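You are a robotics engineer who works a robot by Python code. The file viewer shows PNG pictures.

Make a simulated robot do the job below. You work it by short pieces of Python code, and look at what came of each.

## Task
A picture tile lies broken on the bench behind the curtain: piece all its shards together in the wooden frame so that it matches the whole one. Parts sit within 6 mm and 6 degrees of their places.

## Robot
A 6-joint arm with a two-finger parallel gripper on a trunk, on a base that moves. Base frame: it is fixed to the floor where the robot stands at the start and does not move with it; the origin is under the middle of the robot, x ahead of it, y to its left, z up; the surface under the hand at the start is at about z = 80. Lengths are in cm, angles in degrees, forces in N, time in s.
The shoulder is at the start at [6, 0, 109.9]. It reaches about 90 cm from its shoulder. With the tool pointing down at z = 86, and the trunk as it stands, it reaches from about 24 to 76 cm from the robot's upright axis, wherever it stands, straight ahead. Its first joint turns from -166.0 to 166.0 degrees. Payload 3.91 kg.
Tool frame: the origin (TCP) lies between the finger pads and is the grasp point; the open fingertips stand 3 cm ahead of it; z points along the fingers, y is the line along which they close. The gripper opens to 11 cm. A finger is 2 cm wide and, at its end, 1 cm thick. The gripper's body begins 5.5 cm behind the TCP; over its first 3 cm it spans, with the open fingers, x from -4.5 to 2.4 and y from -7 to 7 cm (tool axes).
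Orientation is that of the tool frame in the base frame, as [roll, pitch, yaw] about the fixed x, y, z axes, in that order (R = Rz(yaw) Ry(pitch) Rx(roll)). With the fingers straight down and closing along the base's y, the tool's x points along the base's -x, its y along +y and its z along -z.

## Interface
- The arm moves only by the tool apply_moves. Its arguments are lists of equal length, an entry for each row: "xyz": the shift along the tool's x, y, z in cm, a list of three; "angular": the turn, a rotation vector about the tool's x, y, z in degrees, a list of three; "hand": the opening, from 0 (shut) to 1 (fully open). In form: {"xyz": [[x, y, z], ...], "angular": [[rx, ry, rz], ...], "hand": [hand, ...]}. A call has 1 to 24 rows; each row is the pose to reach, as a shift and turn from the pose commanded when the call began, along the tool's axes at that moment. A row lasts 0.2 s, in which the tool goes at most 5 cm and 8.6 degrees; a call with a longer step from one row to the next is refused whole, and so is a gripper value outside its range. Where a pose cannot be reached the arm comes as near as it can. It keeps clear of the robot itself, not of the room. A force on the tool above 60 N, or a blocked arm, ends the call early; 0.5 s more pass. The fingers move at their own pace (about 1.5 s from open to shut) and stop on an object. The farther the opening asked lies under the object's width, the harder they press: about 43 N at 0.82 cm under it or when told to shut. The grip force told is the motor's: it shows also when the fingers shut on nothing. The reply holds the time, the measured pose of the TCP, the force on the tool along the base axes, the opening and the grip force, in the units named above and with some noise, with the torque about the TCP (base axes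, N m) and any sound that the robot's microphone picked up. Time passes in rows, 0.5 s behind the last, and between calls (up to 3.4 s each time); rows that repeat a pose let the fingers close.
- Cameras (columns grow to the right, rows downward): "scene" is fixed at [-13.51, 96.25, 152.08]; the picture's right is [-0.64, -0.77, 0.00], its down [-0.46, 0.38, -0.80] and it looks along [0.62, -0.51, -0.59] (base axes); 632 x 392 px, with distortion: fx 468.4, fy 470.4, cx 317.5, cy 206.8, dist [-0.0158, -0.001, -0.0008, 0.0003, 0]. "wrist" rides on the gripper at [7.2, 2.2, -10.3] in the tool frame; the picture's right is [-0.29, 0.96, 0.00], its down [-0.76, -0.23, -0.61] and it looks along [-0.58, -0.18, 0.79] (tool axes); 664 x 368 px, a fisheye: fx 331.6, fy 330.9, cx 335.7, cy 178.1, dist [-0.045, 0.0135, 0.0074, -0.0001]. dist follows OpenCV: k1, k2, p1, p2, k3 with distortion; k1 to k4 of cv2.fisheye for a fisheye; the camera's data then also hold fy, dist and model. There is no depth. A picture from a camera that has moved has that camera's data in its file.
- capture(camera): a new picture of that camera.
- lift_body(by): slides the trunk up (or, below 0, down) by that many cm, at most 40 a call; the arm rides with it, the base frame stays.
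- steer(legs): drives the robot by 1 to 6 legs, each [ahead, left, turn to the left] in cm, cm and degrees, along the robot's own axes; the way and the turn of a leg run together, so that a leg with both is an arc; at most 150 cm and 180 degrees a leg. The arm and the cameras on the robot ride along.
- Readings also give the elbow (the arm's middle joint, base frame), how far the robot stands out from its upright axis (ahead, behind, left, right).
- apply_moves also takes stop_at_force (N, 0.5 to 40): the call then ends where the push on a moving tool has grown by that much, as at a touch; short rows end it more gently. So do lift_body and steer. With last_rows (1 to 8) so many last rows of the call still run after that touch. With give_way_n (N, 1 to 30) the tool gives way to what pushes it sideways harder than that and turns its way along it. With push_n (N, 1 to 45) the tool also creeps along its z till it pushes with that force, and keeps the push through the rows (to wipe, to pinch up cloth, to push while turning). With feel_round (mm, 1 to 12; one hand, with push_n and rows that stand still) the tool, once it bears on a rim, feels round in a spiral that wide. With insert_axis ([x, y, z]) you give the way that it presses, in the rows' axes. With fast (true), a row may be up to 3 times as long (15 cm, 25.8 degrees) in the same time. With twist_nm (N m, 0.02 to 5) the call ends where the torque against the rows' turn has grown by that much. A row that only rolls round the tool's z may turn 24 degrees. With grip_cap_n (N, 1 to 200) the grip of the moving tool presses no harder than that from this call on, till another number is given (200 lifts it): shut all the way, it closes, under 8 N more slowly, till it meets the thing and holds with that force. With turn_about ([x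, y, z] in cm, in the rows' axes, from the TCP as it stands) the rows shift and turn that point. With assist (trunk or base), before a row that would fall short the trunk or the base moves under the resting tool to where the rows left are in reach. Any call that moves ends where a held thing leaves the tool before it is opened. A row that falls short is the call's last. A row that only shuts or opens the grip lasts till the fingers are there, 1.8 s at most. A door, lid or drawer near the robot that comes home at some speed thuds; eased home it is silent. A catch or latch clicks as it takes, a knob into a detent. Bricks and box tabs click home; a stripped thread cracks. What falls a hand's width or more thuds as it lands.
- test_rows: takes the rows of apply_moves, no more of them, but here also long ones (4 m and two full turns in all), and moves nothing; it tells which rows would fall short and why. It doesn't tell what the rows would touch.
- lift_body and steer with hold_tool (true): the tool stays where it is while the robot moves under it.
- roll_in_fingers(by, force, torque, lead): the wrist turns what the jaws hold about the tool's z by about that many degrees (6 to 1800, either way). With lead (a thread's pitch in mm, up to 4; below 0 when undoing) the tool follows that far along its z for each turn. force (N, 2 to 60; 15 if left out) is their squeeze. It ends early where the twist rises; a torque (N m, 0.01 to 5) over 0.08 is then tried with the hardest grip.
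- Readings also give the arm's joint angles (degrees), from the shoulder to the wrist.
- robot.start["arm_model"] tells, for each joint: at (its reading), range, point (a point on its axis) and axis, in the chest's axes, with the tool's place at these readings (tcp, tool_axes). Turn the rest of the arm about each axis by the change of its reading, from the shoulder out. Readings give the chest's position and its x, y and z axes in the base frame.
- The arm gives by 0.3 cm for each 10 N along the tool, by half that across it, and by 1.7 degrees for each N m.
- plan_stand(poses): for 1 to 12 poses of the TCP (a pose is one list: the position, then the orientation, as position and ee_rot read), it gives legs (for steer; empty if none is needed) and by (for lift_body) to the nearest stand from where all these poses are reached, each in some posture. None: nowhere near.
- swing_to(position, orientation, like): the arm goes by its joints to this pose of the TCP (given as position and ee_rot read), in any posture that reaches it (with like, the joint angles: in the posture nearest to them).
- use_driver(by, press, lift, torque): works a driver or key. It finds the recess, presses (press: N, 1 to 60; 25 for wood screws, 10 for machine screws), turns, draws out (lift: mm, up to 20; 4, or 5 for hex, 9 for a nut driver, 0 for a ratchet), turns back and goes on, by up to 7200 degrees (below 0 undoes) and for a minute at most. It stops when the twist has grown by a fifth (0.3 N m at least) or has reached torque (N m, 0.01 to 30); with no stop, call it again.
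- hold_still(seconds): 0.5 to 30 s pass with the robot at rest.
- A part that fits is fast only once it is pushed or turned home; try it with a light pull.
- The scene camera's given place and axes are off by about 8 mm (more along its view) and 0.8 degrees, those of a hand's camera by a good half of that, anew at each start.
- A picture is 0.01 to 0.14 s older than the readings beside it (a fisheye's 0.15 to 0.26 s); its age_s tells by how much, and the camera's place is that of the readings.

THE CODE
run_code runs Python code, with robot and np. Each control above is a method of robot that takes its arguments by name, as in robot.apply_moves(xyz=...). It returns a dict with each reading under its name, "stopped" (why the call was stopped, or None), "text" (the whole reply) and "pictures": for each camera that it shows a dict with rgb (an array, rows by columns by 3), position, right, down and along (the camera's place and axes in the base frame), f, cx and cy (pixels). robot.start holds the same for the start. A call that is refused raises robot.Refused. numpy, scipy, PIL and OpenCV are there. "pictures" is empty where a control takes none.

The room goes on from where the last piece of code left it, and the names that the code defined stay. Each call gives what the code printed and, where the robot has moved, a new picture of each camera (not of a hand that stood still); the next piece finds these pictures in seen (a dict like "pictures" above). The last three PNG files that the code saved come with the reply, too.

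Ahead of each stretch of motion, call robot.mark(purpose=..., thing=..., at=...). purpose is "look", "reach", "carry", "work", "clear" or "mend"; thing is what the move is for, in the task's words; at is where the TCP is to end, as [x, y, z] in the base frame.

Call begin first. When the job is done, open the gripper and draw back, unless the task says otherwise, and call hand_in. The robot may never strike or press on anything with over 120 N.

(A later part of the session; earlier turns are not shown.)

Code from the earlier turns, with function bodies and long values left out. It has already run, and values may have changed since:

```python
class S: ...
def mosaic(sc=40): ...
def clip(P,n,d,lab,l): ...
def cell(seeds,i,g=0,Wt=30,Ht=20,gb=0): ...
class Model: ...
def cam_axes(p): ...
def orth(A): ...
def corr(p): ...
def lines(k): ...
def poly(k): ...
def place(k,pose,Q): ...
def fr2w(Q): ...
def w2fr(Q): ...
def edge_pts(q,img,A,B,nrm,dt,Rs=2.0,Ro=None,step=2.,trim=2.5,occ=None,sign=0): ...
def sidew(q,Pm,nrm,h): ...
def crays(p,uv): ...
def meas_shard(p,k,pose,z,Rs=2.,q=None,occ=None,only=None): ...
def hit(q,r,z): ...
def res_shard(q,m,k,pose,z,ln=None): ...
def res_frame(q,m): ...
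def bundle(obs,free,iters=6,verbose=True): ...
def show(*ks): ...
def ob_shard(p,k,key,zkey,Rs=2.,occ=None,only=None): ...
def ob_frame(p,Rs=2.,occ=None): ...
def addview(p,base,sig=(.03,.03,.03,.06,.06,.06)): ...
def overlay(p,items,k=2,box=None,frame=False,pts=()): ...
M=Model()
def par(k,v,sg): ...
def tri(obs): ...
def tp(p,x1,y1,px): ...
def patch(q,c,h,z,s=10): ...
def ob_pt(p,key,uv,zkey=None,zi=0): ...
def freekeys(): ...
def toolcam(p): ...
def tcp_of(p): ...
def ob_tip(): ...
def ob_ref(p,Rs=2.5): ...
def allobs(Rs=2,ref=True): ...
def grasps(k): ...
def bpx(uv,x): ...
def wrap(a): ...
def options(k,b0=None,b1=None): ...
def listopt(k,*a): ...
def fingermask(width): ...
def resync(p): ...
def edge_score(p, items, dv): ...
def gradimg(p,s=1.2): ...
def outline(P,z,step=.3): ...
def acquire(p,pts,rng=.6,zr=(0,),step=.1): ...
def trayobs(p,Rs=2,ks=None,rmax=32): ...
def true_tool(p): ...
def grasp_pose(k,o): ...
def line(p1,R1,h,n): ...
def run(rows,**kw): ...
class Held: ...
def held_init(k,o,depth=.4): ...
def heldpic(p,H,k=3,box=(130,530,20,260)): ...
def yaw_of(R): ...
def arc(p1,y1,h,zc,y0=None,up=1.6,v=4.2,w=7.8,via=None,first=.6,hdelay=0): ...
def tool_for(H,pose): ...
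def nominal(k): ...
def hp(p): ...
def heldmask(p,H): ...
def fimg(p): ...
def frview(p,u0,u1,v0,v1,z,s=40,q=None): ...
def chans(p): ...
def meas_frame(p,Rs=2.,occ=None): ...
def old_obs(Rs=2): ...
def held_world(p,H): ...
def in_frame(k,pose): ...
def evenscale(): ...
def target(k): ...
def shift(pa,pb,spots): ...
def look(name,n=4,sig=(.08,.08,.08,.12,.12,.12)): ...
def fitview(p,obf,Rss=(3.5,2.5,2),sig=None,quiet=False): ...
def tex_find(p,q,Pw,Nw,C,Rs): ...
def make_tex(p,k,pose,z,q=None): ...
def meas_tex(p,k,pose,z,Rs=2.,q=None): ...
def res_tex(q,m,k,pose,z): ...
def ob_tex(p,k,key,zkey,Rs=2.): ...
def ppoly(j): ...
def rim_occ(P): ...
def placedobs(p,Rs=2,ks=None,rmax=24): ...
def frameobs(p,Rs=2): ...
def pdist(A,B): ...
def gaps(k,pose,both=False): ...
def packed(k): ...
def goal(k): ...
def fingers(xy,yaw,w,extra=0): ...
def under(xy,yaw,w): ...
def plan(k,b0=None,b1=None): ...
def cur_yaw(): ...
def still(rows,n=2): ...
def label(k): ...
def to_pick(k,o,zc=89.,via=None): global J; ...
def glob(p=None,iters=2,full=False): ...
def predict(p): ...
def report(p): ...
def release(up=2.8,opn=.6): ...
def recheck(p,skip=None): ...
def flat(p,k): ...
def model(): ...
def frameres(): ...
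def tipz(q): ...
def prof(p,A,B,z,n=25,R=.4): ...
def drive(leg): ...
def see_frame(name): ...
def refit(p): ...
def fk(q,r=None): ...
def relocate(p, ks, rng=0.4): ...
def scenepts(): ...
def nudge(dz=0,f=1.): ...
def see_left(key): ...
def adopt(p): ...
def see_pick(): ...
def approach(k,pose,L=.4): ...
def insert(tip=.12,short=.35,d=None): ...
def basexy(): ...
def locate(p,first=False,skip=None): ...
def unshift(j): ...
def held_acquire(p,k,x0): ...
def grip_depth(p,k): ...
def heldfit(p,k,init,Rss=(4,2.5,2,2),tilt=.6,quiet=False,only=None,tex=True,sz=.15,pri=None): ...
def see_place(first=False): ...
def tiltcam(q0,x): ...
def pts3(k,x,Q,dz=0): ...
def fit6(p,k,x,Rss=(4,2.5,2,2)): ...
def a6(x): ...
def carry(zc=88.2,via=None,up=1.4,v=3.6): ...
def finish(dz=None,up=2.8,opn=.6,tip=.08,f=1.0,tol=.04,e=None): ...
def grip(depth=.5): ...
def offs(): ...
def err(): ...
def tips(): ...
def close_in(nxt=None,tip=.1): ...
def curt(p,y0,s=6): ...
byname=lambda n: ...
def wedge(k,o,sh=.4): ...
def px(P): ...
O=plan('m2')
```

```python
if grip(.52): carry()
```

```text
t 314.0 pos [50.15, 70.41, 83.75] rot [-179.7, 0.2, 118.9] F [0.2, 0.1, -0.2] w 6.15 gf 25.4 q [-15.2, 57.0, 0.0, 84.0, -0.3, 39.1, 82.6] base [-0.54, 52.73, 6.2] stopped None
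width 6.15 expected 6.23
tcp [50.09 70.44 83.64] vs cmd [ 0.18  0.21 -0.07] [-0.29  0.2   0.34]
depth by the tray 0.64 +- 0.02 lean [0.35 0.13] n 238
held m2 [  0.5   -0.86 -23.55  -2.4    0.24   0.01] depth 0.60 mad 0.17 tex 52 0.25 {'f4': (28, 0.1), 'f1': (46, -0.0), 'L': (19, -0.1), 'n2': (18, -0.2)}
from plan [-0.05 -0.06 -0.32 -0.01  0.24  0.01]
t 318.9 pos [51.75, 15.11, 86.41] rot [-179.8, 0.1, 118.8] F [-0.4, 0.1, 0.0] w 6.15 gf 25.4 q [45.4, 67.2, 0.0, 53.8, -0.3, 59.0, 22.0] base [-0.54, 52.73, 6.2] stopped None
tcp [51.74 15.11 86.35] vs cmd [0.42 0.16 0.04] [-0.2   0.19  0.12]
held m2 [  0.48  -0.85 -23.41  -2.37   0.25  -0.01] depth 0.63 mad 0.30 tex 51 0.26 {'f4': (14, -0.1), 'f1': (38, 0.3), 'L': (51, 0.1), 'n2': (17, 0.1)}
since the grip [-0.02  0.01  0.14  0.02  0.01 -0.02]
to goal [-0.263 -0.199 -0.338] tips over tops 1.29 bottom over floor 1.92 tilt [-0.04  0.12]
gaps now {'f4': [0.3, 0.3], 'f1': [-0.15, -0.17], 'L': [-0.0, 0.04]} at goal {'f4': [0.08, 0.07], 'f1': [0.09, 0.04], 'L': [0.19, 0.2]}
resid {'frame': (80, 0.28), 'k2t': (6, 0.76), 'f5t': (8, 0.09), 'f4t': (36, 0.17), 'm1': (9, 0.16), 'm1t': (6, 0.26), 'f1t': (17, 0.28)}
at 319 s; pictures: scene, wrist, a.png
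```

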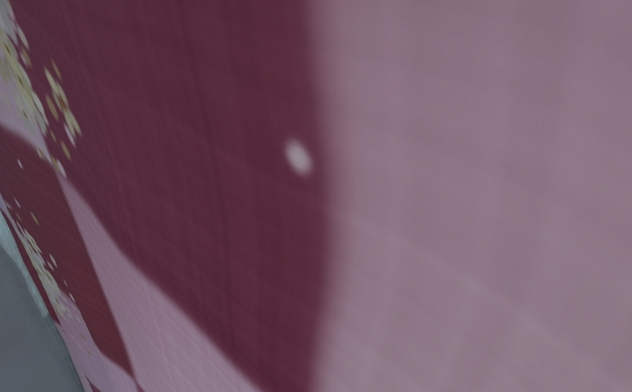

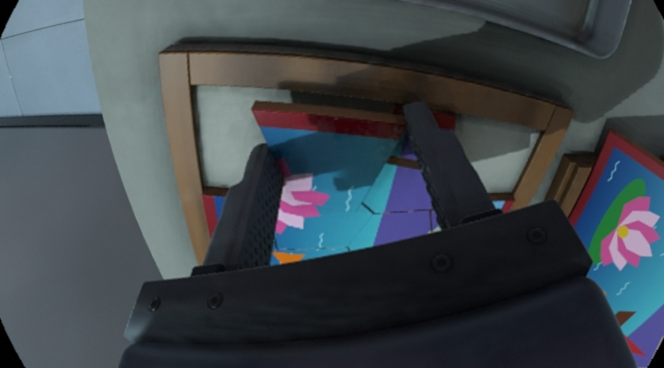

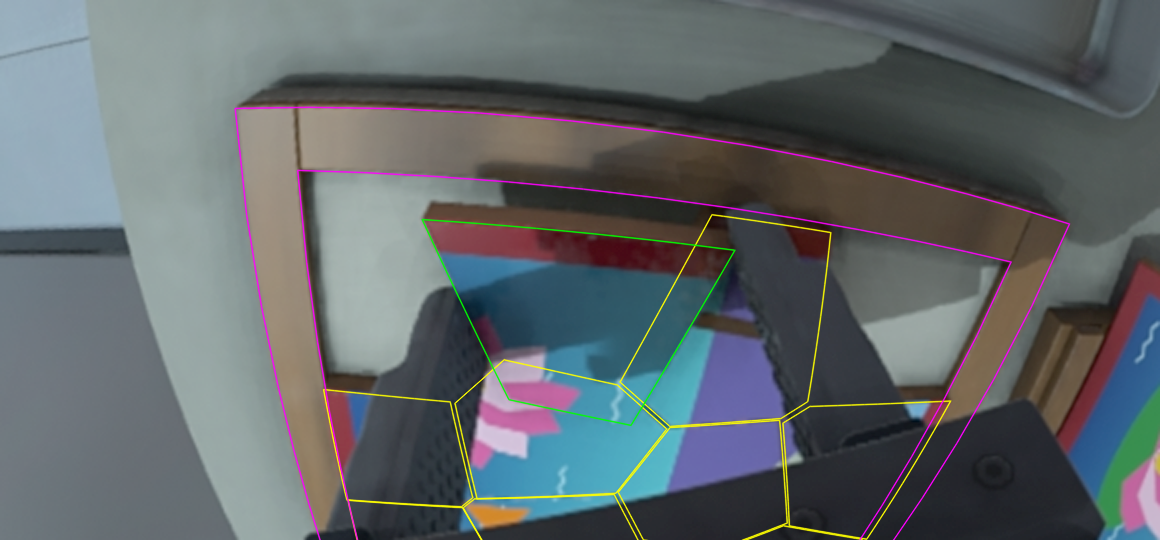

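```python
insert(tip=.12,short=.4,d=[-.2,.2])
```

```text
approach [-0.2  0.2] clear 0.35 under [['f1', 'rim'], []] {'f1', 'rim'} z 85.12
t 320.5 pos [51.43, 14.93, 85.0] rot [-179.8, 0.0, 118.5] F [0.3, 0.6, 0.3] w 6.15 gf 26.1 q [45.7, 68.2, 0.0, 54.2, -0.2, 57.6, 22.1] base [-0.54, 52.73, 6.2] stopped None
tcp [51.43 14.99 85.  ] vs cmd [-0.09  0.28 -0.12] [-0.02  0.13  0.07]
shifted f1 [ 0.036 -0.023  0.009]
to goal [ 0.193 -0.27   0.094] tips over tops 0.03 bottom over floor 0.65 tilt [0.06 0.16]
gaps now {'f4': [0.34, 0.32], 'f1': [0.34, 0.29], 'L': [-0.08, -0.09]} at goal {'f4': [0.08, 0.07], 'f1': [0.1, 0.06], 'L': [0.2, 0.2]}
resid {'frame': (80, 0.29), 'f4t': (45, 0.12), 'f1t': (27, 0.18)}
came out [-0.09   0.182 -0.094]
at 321 s; pictures: scene, wrist, a.png
```

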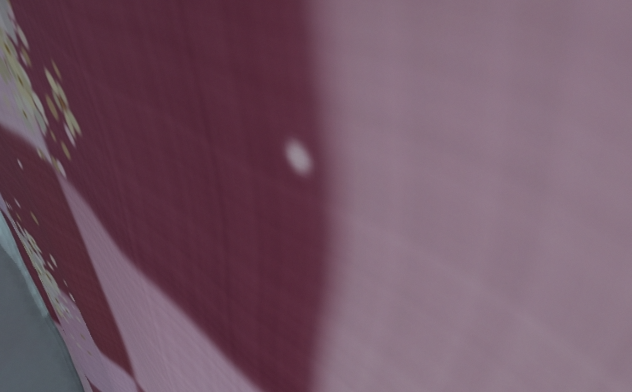

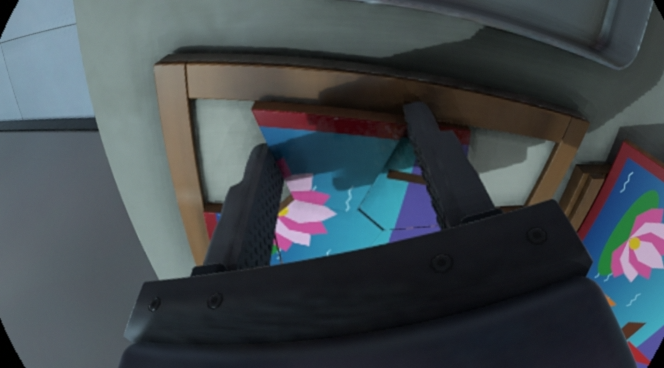

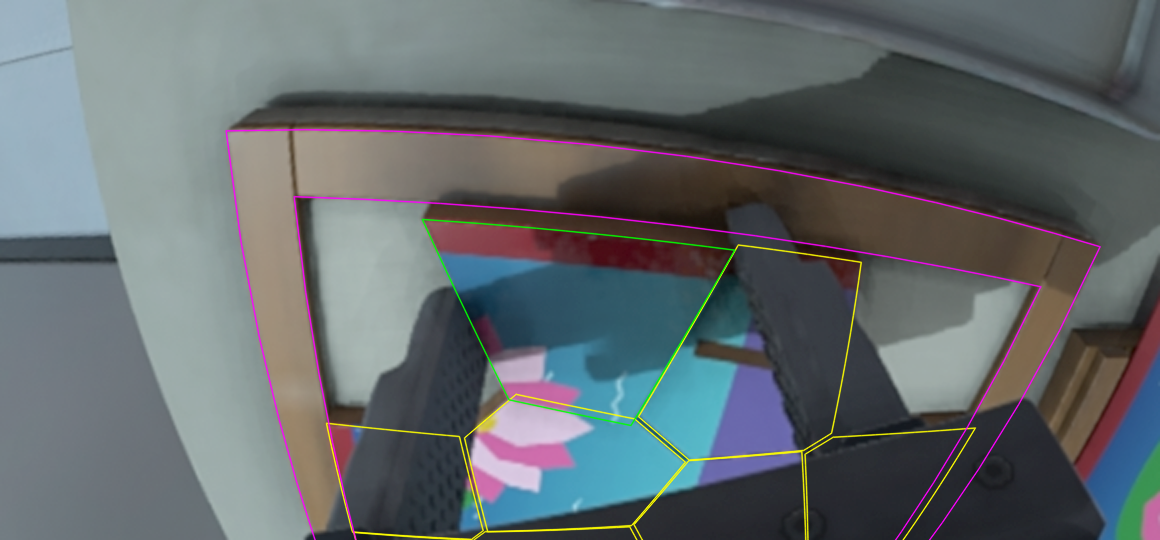

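```python
nudge(dz=.03,f=.92)
```

```text
nudge [ 0.178 -0.248  0.   ]
t 321.5 pos [51.47, 14.84, 85.06] rot [-179.7, 0.0, 118.5] F [0.3, -0.1, 0.2] w 6.15 gf 26.4 q [45.8, 68.5, 0.0, 53.5, -0.3, 58.0, 22.0] base [-0.54, 52.73, 6.2] stopped None
tcp [51.48 14.77 85.02] vs cmd [-0.13  0.13 -0.04] [-0.06  0.15  0.04]
shifted f4 [ 0.019 -0.034  0.055]
shifted f1 [ 0.023 -0.043  0.008]
to goal [ 0.116 -0.037  0.081] tips over tops 0.04 bottom over floor 0.67 tilt [-0.05  0.24]
gaps now {'f4': [0.13, 0.11], 'f1': [0.23, 0.19], 'L': [0.19, 0.18]} at goal {'f4': [0.1, 0.08], 'f1': [0.11, 0.08], 'L': [0.23, 0.23]}
resid {'frame': (91, 0.3), 'f4t': (46, 0.13), 'f1t': (26, 0.15)}
came out [-0.076 -0.007 -0.015]
at 322 s; pictures: scene, wrist, a.png
```

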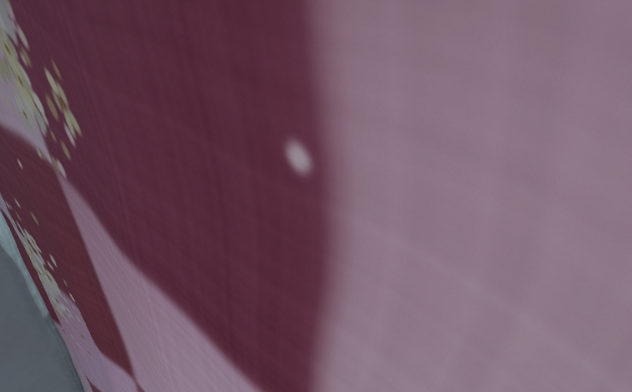

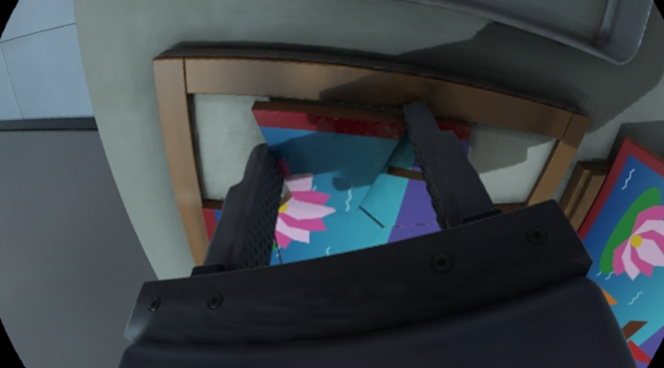

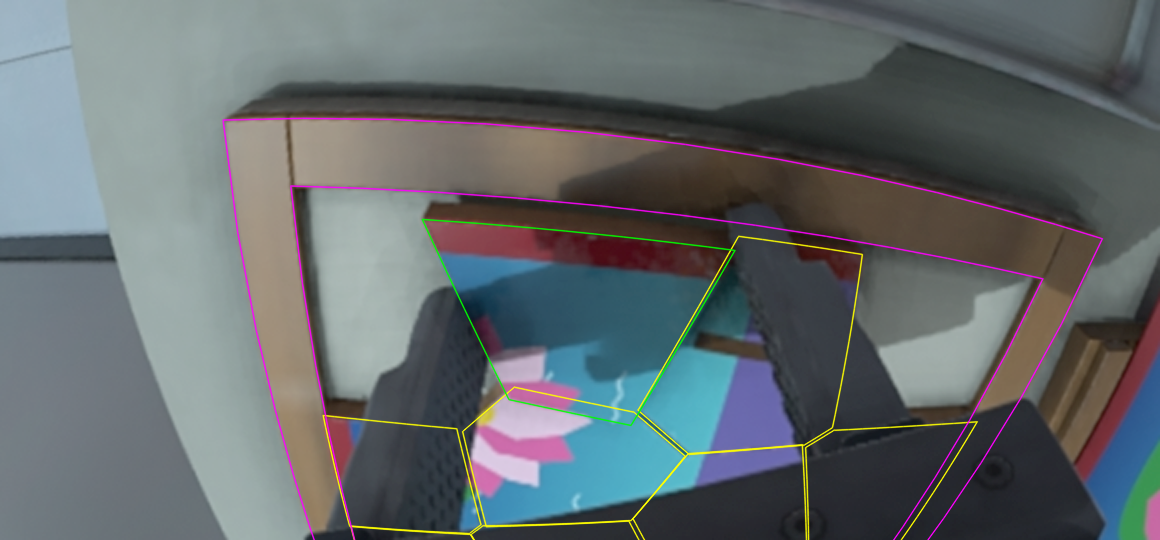

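```python
finish(e=[.13,-.02,0],dz=0);O=plan('n2')
```

```text
last step [ 0.13 -0.02  0.  ] dz 0.00 {'f1', 'rim'}
t 322.1 pos [51.62, 14.68, 85.21] rot [-179.7, 0.0, 118.5] F [-0.4, 0.4, -0.3] w 6.15 gf 26.1 q [45.8, 68.8, 0.0, 52.9, -0.3, 58.4, 22.0] base [-0.54, 52.73, 6.2] stopped None
t 323.9 pos [51.72, 14.76, 88.01] rot [-179.7, 0.0, 118.5] F [-0.3, -0.4, -0.1] w 6.75 gf 0.1 q [45.7, 65.7, 0.0, 53.4, -0.3, 60.9, 22.1] base [-0.54, 52.73, 6.2] stopped None
tcp [51.64 14.75 87.97] vs cmd [-0.02  0.13  0.13] [-0.03  0.11  0.01]
shifted k2 [-0.003 -0.047  0.029]
from release [-0.095 -0.023  0.532] gaps {'f4': [0.08, 0.1], 'f1': [0.16, 0.2], 'L': [0.2, 0.26]} off place [-0.01 -0.12  0.47]
flat? m2 height -0.08 lean [-0.3 -0.9] n 95 mad 0.12
resid {'frame': (63, 0.27), 'k2t': (35, 0.16), 'f5t': (24, 0.18), 'f4t': (61, 0.18), 'm1': (9, 0.44), 'f1t': (40, 0.2), 'm2': (40, 0.12), 'm2t': (53, 0.19)}
0 m1 cost 0.18 w 6.8 off 0.0 al 1 yaw 8 -> -174 q6 15 -> 129 r 36.9 57.6 turn 69+182 clear 9.0 [['m1'], ['m2', 'rim']]
1 m1 cost 0.18 w 6.8 off 0.0 al 1 yaw 188 -> 6 q6 -165 -> -51 r 36.9 57.6 turn 249+182 clear 9.0 [['m2', 'rim'], ['m1']]
2 L cost 0.24 w 6.8 off 0.1 al 1 yaw 187 -> 5 q6 -165 -> -50 r 37.0 57.6 turn 249+182 clear 9.0 [['rim'], ['m1']]
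3 L cost 0.24 w 6.8 off 0.1 al 1 yaw 7 -> -175 q6 15 -> 130 r 37.0 57.6 turn 69+182 clear 9.0 [['m1'], ['rim']]
4 B cost 1.09 w 5.5 off 1.1 al 0 yaw -83 -> 95 q6 107 -> -140 r 36.9 58.9 turn 21+178 clear 9.0 [['rim'], ['f4', 'm2']]
5 B cost 1.09 w 5.5 off 1.1 al 0 yaw 97 -> -85 q6 -73 -> 40 r 36.9 58.9 turn 159+182 clear 9.0 [['f4', 'm2'], ['rim']]
6 m2 cost 2.01 w 5.8 off -1.5 al 0 yaw 120 -> -62 q6 -95 -> 16 r 37.3 59.0 turn 182+182 clear 9.0 [['f4', 'm2'], ['m1', 'rim']]
7 m2 cost 2.01 w 5.8 off -1.5 al 0 yaw -60 -> 118 q6 85 -> -164 r 37.3 59.0 turn 2+178 clear 9.0 [['m1', 'rim'], ['f4', 'm2']]
approach (array([-0.36541818,  0.16269466]), np.float64(0.2156986304006594))
at 324 s; pictures: scene, wrist, a.png, b.png
```

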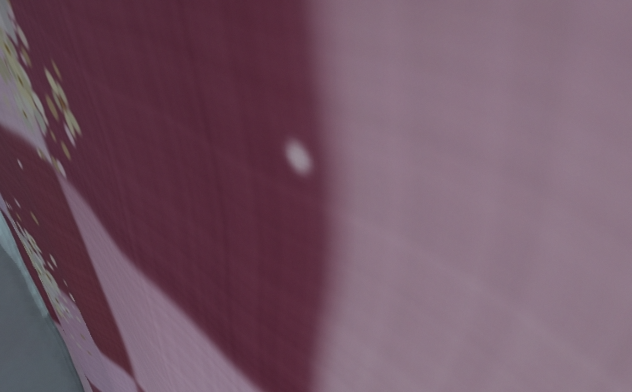

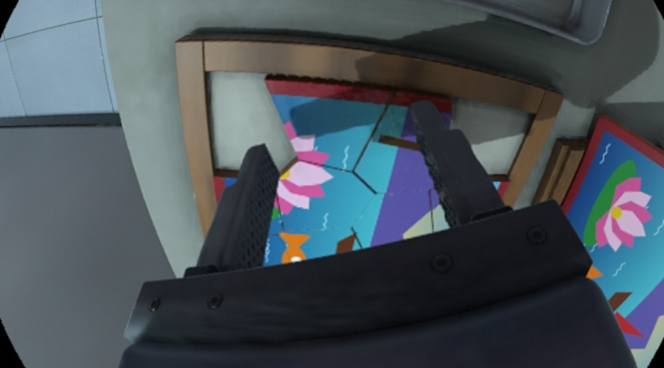

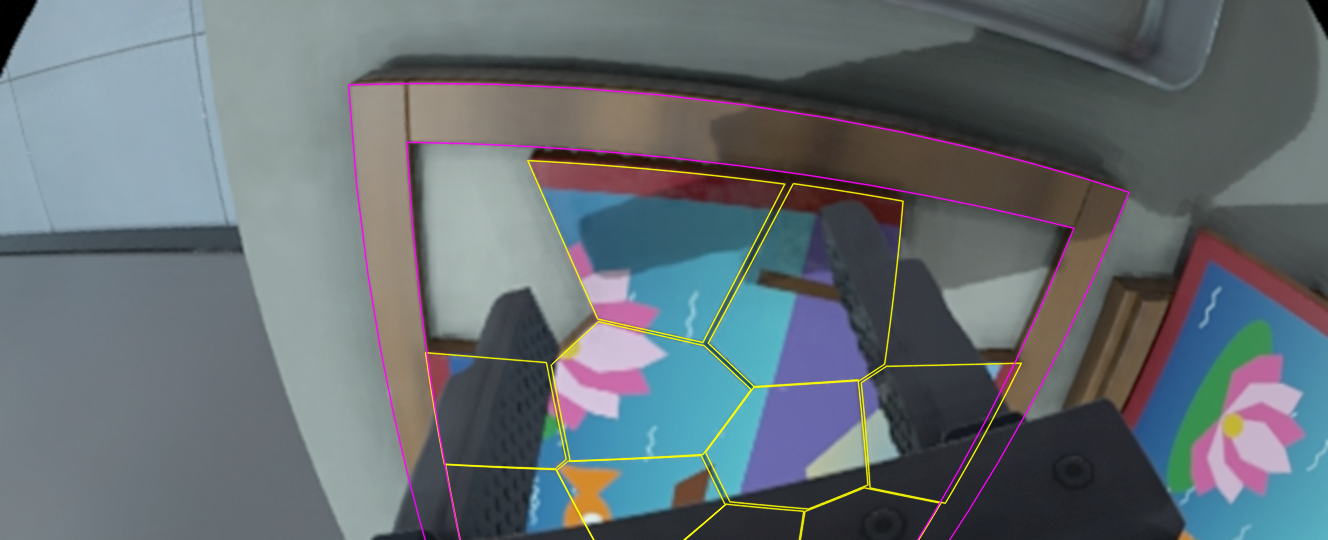

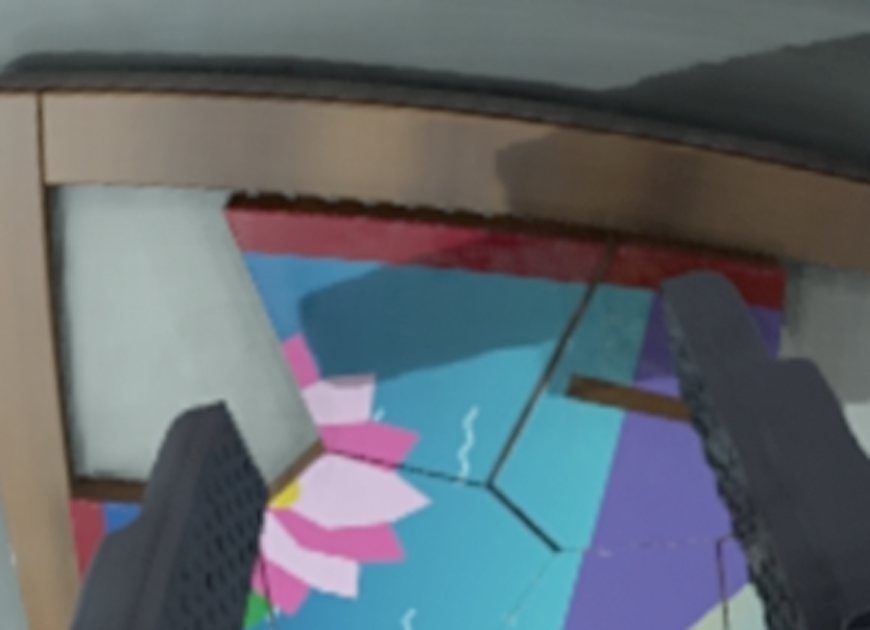

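```python
print(gaps('n2',goal('n2')));to_pick('n2',O[4],zc=88.5)
```

```text
{'B': array([0.12416036, 0.14284158]), 'm1': array([0.03939355, 0.03267087]), 'f4': array([0.15839254, 0.15940919]), 'm2': array([0.06084864, 0.03200425]), 'L': array([0.16157958, 0.17084275])}
t 328.4 pos [38.88, 68.55, 86.1] rot [179.8, 0.0, 97.5] F [0.1, -0.5, 0.4] w 6.52 gf 0.0 q [-18.7, 44.9, 0.0, 107.3, 0.3, 27.6, 107.0] base [-0.54, 52.73, 6.2] stopped None
tcp [38.92 68.52 86.1 ] vs cmd [-0.16  0.08 -0.1 ] [ 0.08 -0.07  0.34]
shard moved in model [ 0.    -0.     0.018] edgels 104 view [-0.14  0.14  0.1  -0.01 -0.05 -0.  ] resid {'n2': 0.18}
to go [0.27 0.  ] -0.4 z 86.16
at 328 s; pictures: scene, wrist, a.png
```

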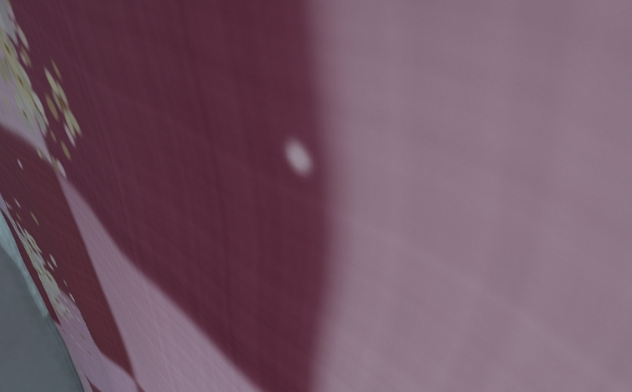

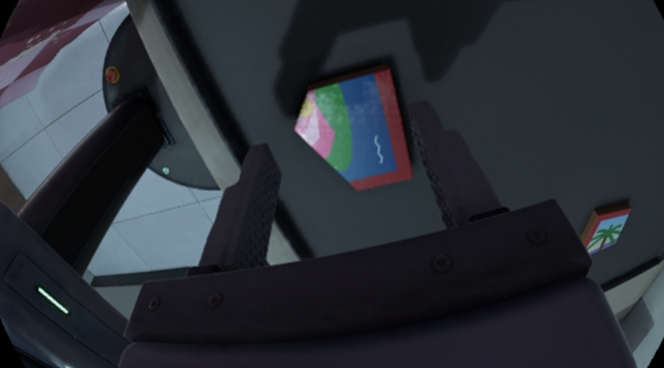

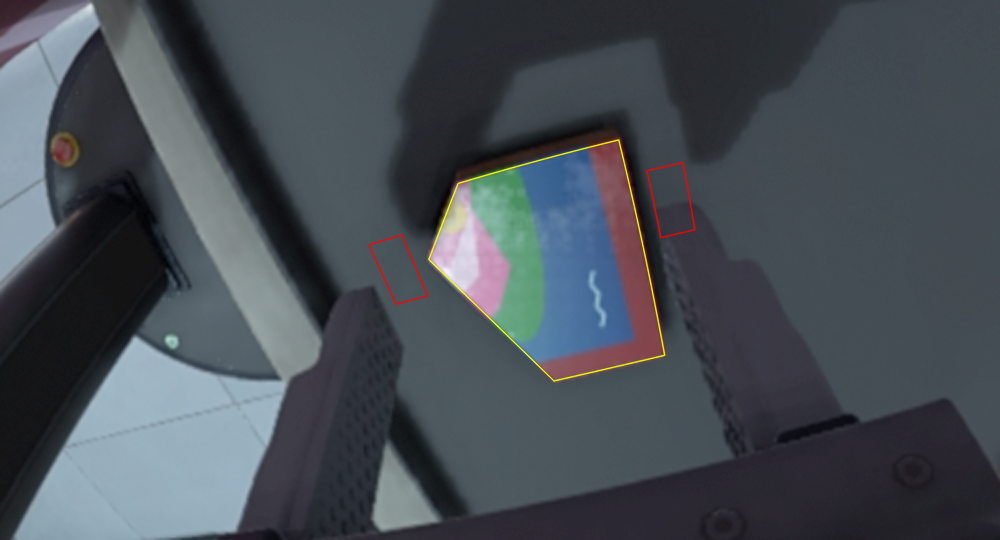

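```python
if grip(.46): carry()
```

```text
t 330.3 pos [39.22, 68.51, 83.73] rot [180.0, -0.1, 96.9] F [-0.3, 0.1, 1.3] w 5.4 gf 26.8 q [-18.6, 49.0, 0.0, 106.0, 0.2, 24.9, 107.5] base [-0.54, 52.73, 6.2] stopped None
width 5.4 expected 5.48
tcp [39.29 68.56 83.76] vs cmd [ 0.21  0.13 -0.01] [0.06 0.05 0.11]
held n2 [  0.98   0.4  180.02  -2.52   0.1   -0.15] depth 0.48 mad 0.26 tex 95 0.14 {'B': (17, -0.2), 'm1': (37, 0.0), 'f4': (14, 0.2), 'm2': (36, -0.1), 'L': (28, 0.2)}
from plan [-0.11 -0.06  0.02  0.05  0.1  -0.15]
t 337.1 pos [46.8, 11.5, 86.29] rot [-179.7, 0.2, -85.0] F [0.5, 0.0, -1.2] w 5.4 gf 27.5 q [51.4, 65.4, 0.0, 57.6, 0.4, 56.9, -140.7] base [-0.54, 52.73, 6.2] stopped None
tcp [46.84 11.5  86.34] vs cmd [0.22 0.1  0.04] [ 0.19 -0.27 -0.2 ]
held n2 [  0.99   0.4  179.98  -2.54   0.16   0.01] depth 0.46 mad 0.22 tex 84 0.28 {'B': (18, 0.2), 'm1': (45, -0.1), 'f4': (14, 0.1), 'm2': (25, -0.4)}
since the grip [ 0.01 -0.   -0.05 -0.02  0.06  0.17]
to goal [ 0.153 -0.186  0.001] tips over tops 1.29 bottom over floor 1.75 tilt [ 0.18 -0.2 ]
gaps now {'B': [-0.01, 0.01], 'm1': [0.24, 0.23], 'f4': [0.38, 0.38], 'm2': [0.1, 0.08], 'L': [-0.04, -0.03]} at goal {'B': [0.13, 0.14], 'm1': [0.04, 0.03], 'f4': [0.15, 0.15], 'm2': [0.06, 0.03], 'L': [0.16, 0.17]}
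resid {'frame': (123, 0.25), 'k2t': (34, 0.14), 'f3t': (25, 0.27), 'f5t': (37, 0.11), 'f4t': (65, 0.09), 'm1': (40, 0.08), 'm1t': (44, 0.16), 'n3t': (51, 0.15), 'k1': (20, 0.11), 'k1t': (54, 0.11), 'f1': (38, 0.2), 'f1t': (60, 0.17), 'm2t': (21, 0.16)}
at 337 s; pictures: scene, wrist, a.png
```

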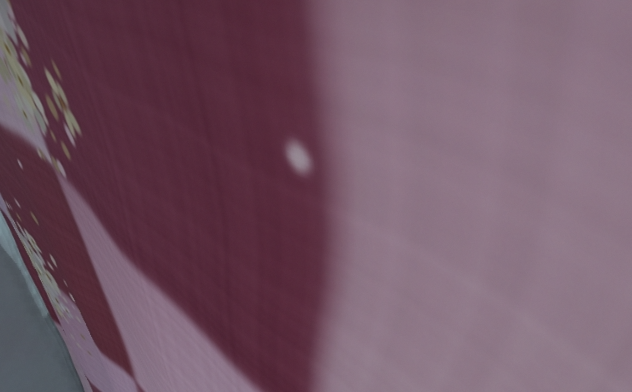

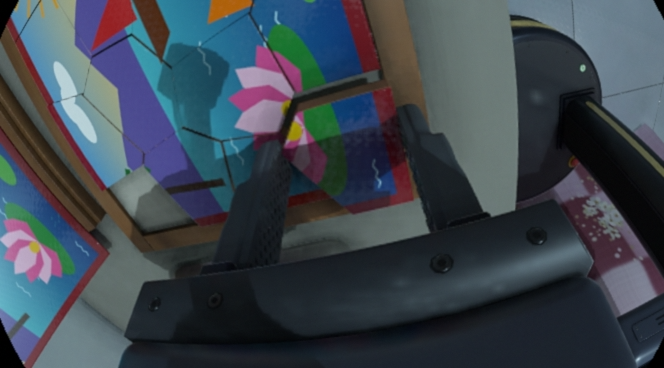

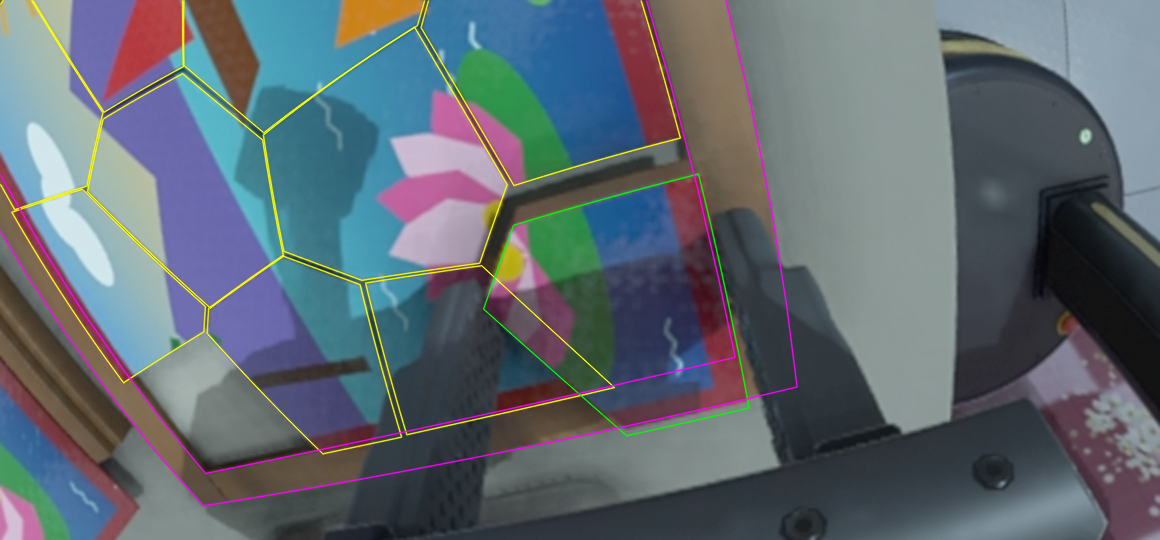

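```python
insert(tip=.16,short=.35,d=[-.33,.13])
```

```text
approach [-0.33  0.13] clear 0.25 under [['rim'], ['f4', 'm2']] {'m2', 'f4', 'rim'} z 85.16
t 338.7 pos [46.76, 11.41, 85.13] rot [-179.7, 0.2, -85.1] F [-0.7, -0.3, -0.5] w 5.4 gf 27.1 q [51.4, 66.9, 0.0, 57.0, 0.4, 56.1, -140.6] base [-0.54, 52.73, 6.2] stopped None
tcp [46.87 11.45 85.12] vs cmd [ 0.02  0.2  -0.05] [ 0.19 -0.18 -0.23]
shifted f3 [-0.028 -0.036  0.087]
to goal [ 0.105 -0.116  0.147] tips over tops 0.09 bottom over floor 0.55 tilt [ 0.23 -0.16]
gaps now {'B': [0.04, 0.04], 'm1': [0.17, 0.15], 'f4': [0.3, 0.29], 'm2': [0.1, 0.06], 'L': [0.04, 0.04]} at goal {'B': [0.13, 0.14], 'm1': [0.04, 0.03], 'f4': [0.14, 0.14], 'm2': [0.06, 0.03], 'L': [0.16, 0.17]}
resid {'frame': (137, 0.23), 'k2t': (37, 0.24), 'f3t': (27, 0.07), 'f5t': (37, 0.11), 'f4': (14, 0.39), 'f4t': (65, 0.08), 'm1t': (47, 0.18), 'n3t': (53, 0.16), 'k1': (19, 0.13), 'k1t': (54, 0.1), 'f1': (39, 0.3), 'f1t': (60, 0.14), 'm2t': (19, 0.19)}
came out [ 0.009  0.066 -0.075]
at 339 s; pictures: scene, wrist, a.png
```

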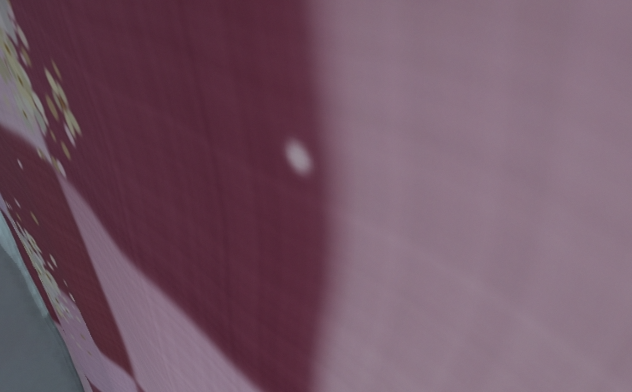

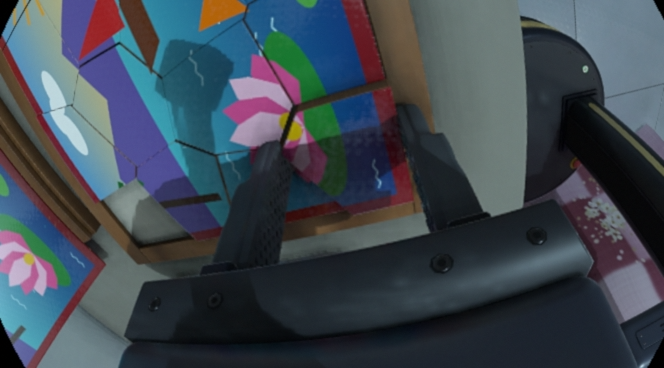

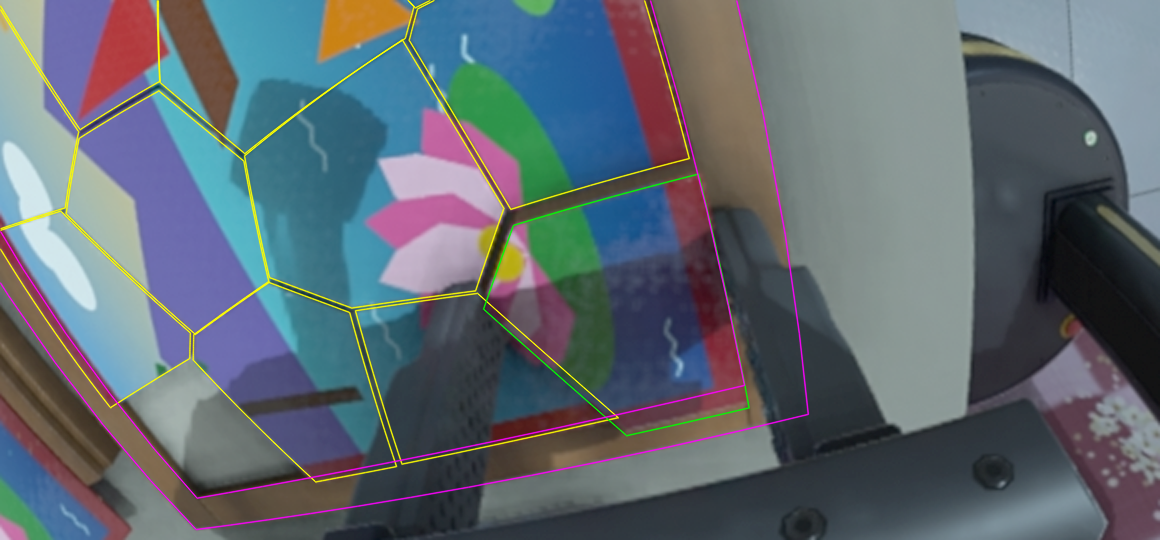

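```python
O=close_in(None)
```

```text
nudge [ 0.105 -0.116  0.   ]
t 339.7 pos [46.99, 11.28, 85.21] rot [-179.7, 0.2, -85.1] F [0.2, 0.2, -0.1] w 5.4 gf 27.4 q [51.5, 67.0, 0.0, 56.6, 0.4, 56.3, -140.7] base [-0.54, 52.73, 6.2] stopped None
tcp [46.98 11.31 85.21] vs cmd [0.02 0.11 0.12] [ 0.05 -0.15 -0.11]
shifted m1 [ 0.01  -0.071 -0.322]
to goal [ 0.06  -0.027  0.031] tips over tops 0.12 bottom over floor 0.58 tilt [ 0.15 -0.17]
gaps now {'B': [0.09, 0.09], 'm1': [0.09, 0.1], 'f4': [0.17, 0.16], 'm2': [0.11, 0.07], 'L': [0.19, 0.19]} at goal {'B': [0.15, 0.15], 'm1': [0.05, 0.07], 'f4': [0.1, 0.1], 'm2': [0.07, 0.03], 'L': [0.22, 0.22]}
resid {'frame': (136, 0.22), 'k2t': (38, 0.22), 'f3t': (27, 0.05), 'f5t': (37, 0.12), 'f4t': (64, 0.09), 'm1t': (47, 0.11), 'n3t': (53, 0.17), 'k1': (19, 0.14), 'k1t': (54, 0.1), 'f1': (39, 0.33), 'f1t': (58, 0.12), 'm2t': (18, 0.11)}
came out [-0.038 -0.021  0.032]
last step [ 0.06  -0.027  0.   ] dz 0.00 {'m2', 'f4', 'rim'}
t 340.3 pos [46.9, 11.13, 85.21] rot [-179.7, 0.2, -85.1] F [0.0, 0.4, -0.6] w 5.4 gf 27.1 q [51.4, 67.1, 0.0, 56.3, 0.4, 56.5, -140.7] base [-0.54, 52.73, 6.2] stopped None
t 342.1 pos [47.04, 11.22, 87.98] rot [-179.8, 0.2, -85.1] F [0.2, -0.7, 0.7] w 6.01 gf 0.0 q [51.5, 64.3, 0.0, 56.6, 0.4, 59.0, -140.7] base [-0.54, 52.73, 6.2] stopped None
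tcp [47.01 11.24 87.99] vs cmd [0.03 0.09 0.07] [ 0.09 -0.02 -0.08]
shifted m1 [ 0.02  -0.048 -0.032]
from release [ 0.03  -0.064 -0.634] gaps {'B': [0.21, 0.14], 'm1': [0.07, 0.03], 'f4': [0.06, 0.02], 'm2': [0.1, 0.01], 'L': [0.3, 0.26]} off place [ 0.07 -0.18 -0.62]
flat? n2 height -0.06 lean [-0.1  0.3] n 100 mad 0.13
resid {'frame': (130, 0.21), 'k2t': (35, 0.18), 'f3t': (23, 0.09), 'f5t': (37, 0.14), 'f4t': (64, 0.1), 'm1t': (44, 0.12), 'k5t': (9, 0.24), 'n3t': (49, 0.11), 'k1': (20, 0.11), 'k1t': (54, 0.1), 'f1': (36, 0.12), 'f1t': (55, 0.16), 'm2t': (37, 0.19), 'n2t': (98, 0.19)}
at 342 s; pictures: scene, wrist, a.png, b.png
```

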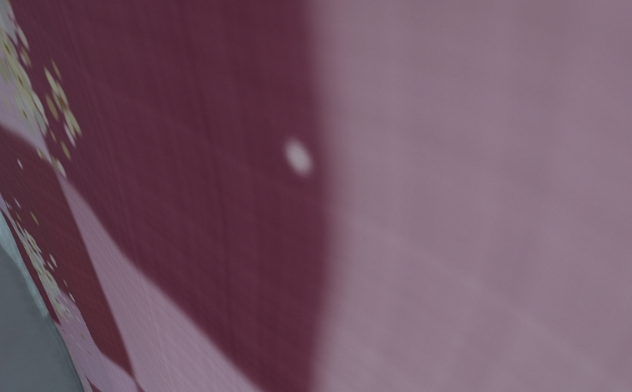

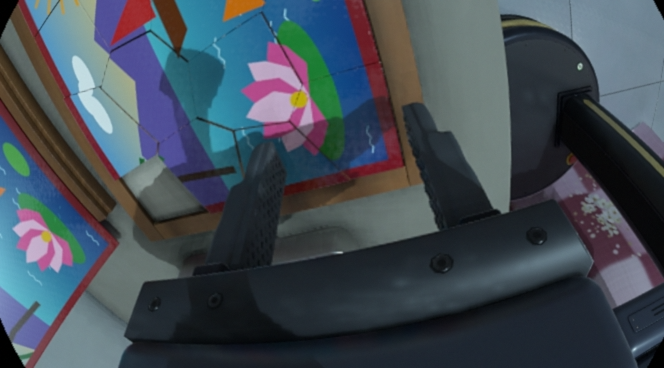

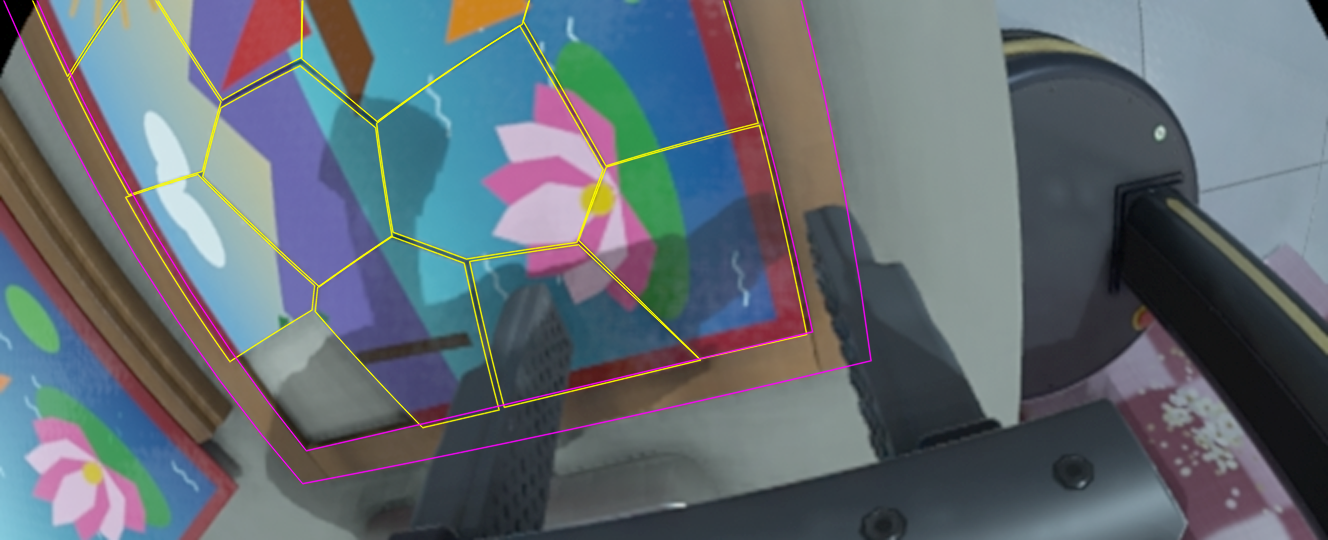

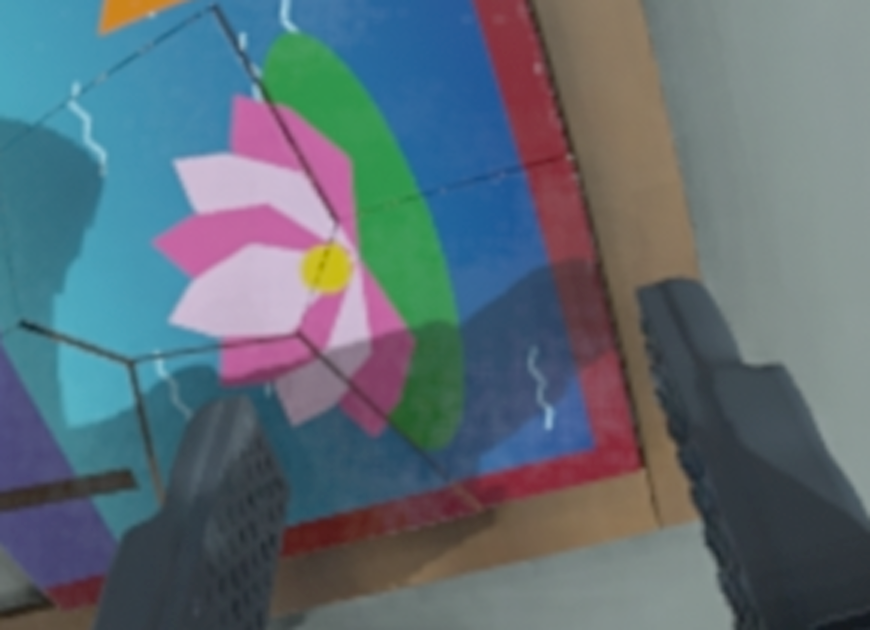

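```python
O=plan('k4');print(gaps('k4',goal('k4')))
o=[x for x in O if M.lab['k4'][x['e']]=='k1' and abs(x['y0']-95)<3][0];o=wedge('k4',o,.35);print(o['y0'],o['y1'],o['a'],o['b'])
```

```text
0 k1 cost 0.89 w 5.4 off 0.0 al 8 yaw -85 -> -167 q6 86 -> 133 r 56.6 67.4 turn 180+82 clear 9.0 [['k1'], ['rim']]
1 k1 cost 0.89 w 5.4 off 0.0 al 8 yaw 95 -> 13 q6 -94 -> -47 r 56.6 67.4 turn 0+82 clear 9.0 [['rim'], ['k1']]
2 L cost 0.90 w 5.4 off -0.0 al 8 yaw 88 -> 5 q6 -86 -> -40 r 56.7 67.5 turn 7+82 clear 9.0 [['rim'], ['k1']]
3 L cost 0.90 w 5.4 off -0.0 al 8 yaw -92 -> -175 q6 94 -> 140 r 56.7 67.5 turn 187+82 clear 9.0 [['k1'], ['rim']]
4 f1 cost 1.23 w 5.9 off 0.0 al 11 yaw -171 -> 106 q6 172 -> -141 r 56.5 67.5 turn 266+278 clear 9.0 [['f1'], ['rim']]
5 f1 cost 1.23 w 5.9 off 0.0 al 11 yaw 9 -> -74 q6 -8 -> 39 r 56.5 67.5 turn 86+82 clear 9.0 [['rim'], ['f1']]
6 T cost 1.23 w 5.9 off 0.0 al 11 yaw -2 -> -85 q6 4 -> 50 r 56.6 67.4 turn 97+82 clear 9.0 [['rim'], ['f1']]
7 T cost 1.23 w 5.9 off 0.0 al 11 yaw 178 -> 95 q6 -176 -> -130 r 56.6 67.4 turn 83+82 clear 9.0 [['f1'], ['rim']]
approach (array([0.28284271, 0.28284271]), np.float64(0.3188500913042631))
{'T': array([0.11405686, 0.11457412]), 'L': array([0.19165961, 0.19231838]), 'f1': array([0.04244192, 0.03457523]), 'k1': array([0.08575689, 0.09756408])}
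w 5.37 turn -3.9 r 56.6 67.7 clear 9.0 spans [[-2.8, 2.4], [2.7, -3.5]] com -0.4
91.48740567664008 9.01129855959173 [62.2035828  54.33959613] [61.45957072 14.61669059]
at 342 s; pictures: none, as the robot has not moved
```

```python
to_pick('k4',o,zc=88.5)
```

```text
t 346.1 pos [61.94, 54.53, 86.26] rot [-179.9, -0.2, -88.4] F [-0.5, 0.3, -1.1] w 6.49 gf 0.1 q [4.5, 62.8, 0.0, 63.6, -0.2, 53.4, -90.0] base [-0.54, 52.73, 6.2] stopped None
tcp [62.02 54.51 86.2 ] vs cmd [-0.18  0.17  0.  ] [-0.21 -0.15  0.15]
shard moved in model [-0.     0.     0.031] edgels 110 view [-0.27  0.16  0.13  0.02  0.12 -0.02] resid {'k4': 0.22}
to go [ 0.37 -0.16] -0.25 z 86.23
at 346 s; pictures: scene, wrist, a.png
```

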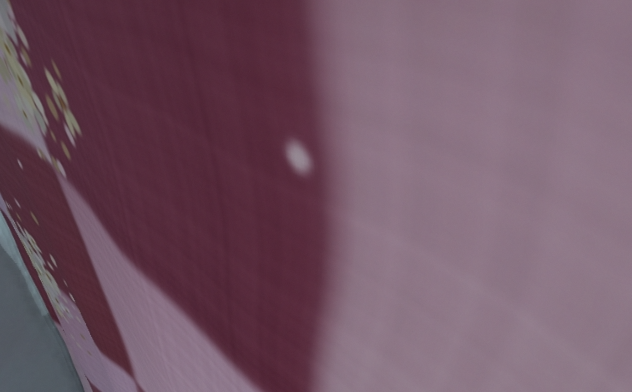

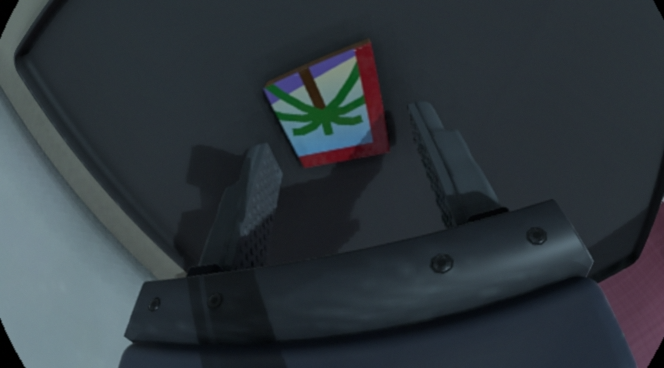

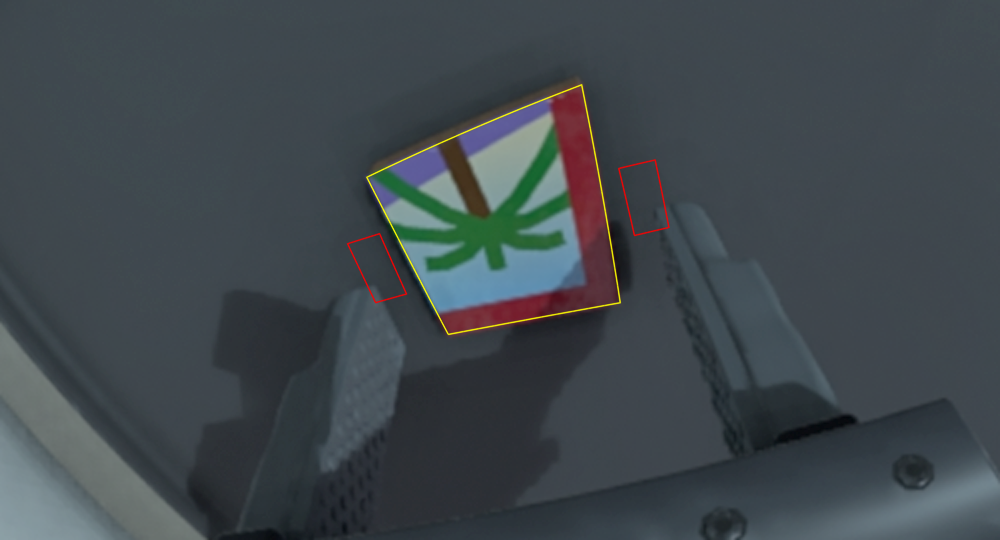

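```python
if grip(.5): carry()
```

```text
t 348.4 pos [62.34, 54.38, 83.62] rot [179.9, -0.4, -88.4] F [0.7, 0.3, -0.3] w 5.26 gf 25.4 q [4.6, 66.1, 0.0, 61.9, -0.3, 52.0, -90.0] base [-0.54, 52.73, 6.2] stopped None
width 5.26 expected 5.37
tcp [62.4  54.35 83.68] vs cmd [ 0.2   0.01 -0.05] [-0.35  0.11  0.33]
Traceback (most recent call last):
  File "code69", line 7, in grip_depth
    acquire(p,np.concatenate([outline(place(j,V[('tray',j)],poly(j)),V['zt'][0]) for j in ks]),.3,(-.15,0,.15),.075)
    ~~~~~~~^^^^^^^^^^^^^^^^^^^^^^^^^^^^^^^^^^^^^^^^^^^^^^^^^^^^^^^^^^^^^^^^^^^^^^^^^^^^^^^^^^^^^^^^^^^^^^^^^^^^^^^^^
  File "code27", line 20, in acquire
    dv=v0+[dx,dy,dz,0,0,0];s=edge_score(p,pts,dv)
                             ~~~~~~~~~~^^^^^^^^^^
  File "code27", line 7, in edge_score
    ok=samp(p['dt'],uv)>3;return samp(p['G'],uv[ok]).mean()
                                 ~~~~^^^^^^^^^^^^^^^
  File "code15", line 47, in samp
    return cv2.remap(img,u[...,0],u[...,1],cv2.INTER_LINEAR,borderMode=cv2.BORDER_REPLICATE).reshape(sh+img.shape[2:])
           ~~~~~~~~~^^^^^^^^^^^^^^^^^^^^^^^^^^^^^^^^^^^^^^^^^^^^^^^^^^^^^^^^^^^^^^^^^^^^^^^^
cv2.error: OpenCV(4.12.0) /io/opencv/modules/imgproc/src/imgwarp.cpp:1703: error: (-215:Assertion failed) !_map1.empty() in function 'remap'
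at 348 s; pictures: scene, wrist
```

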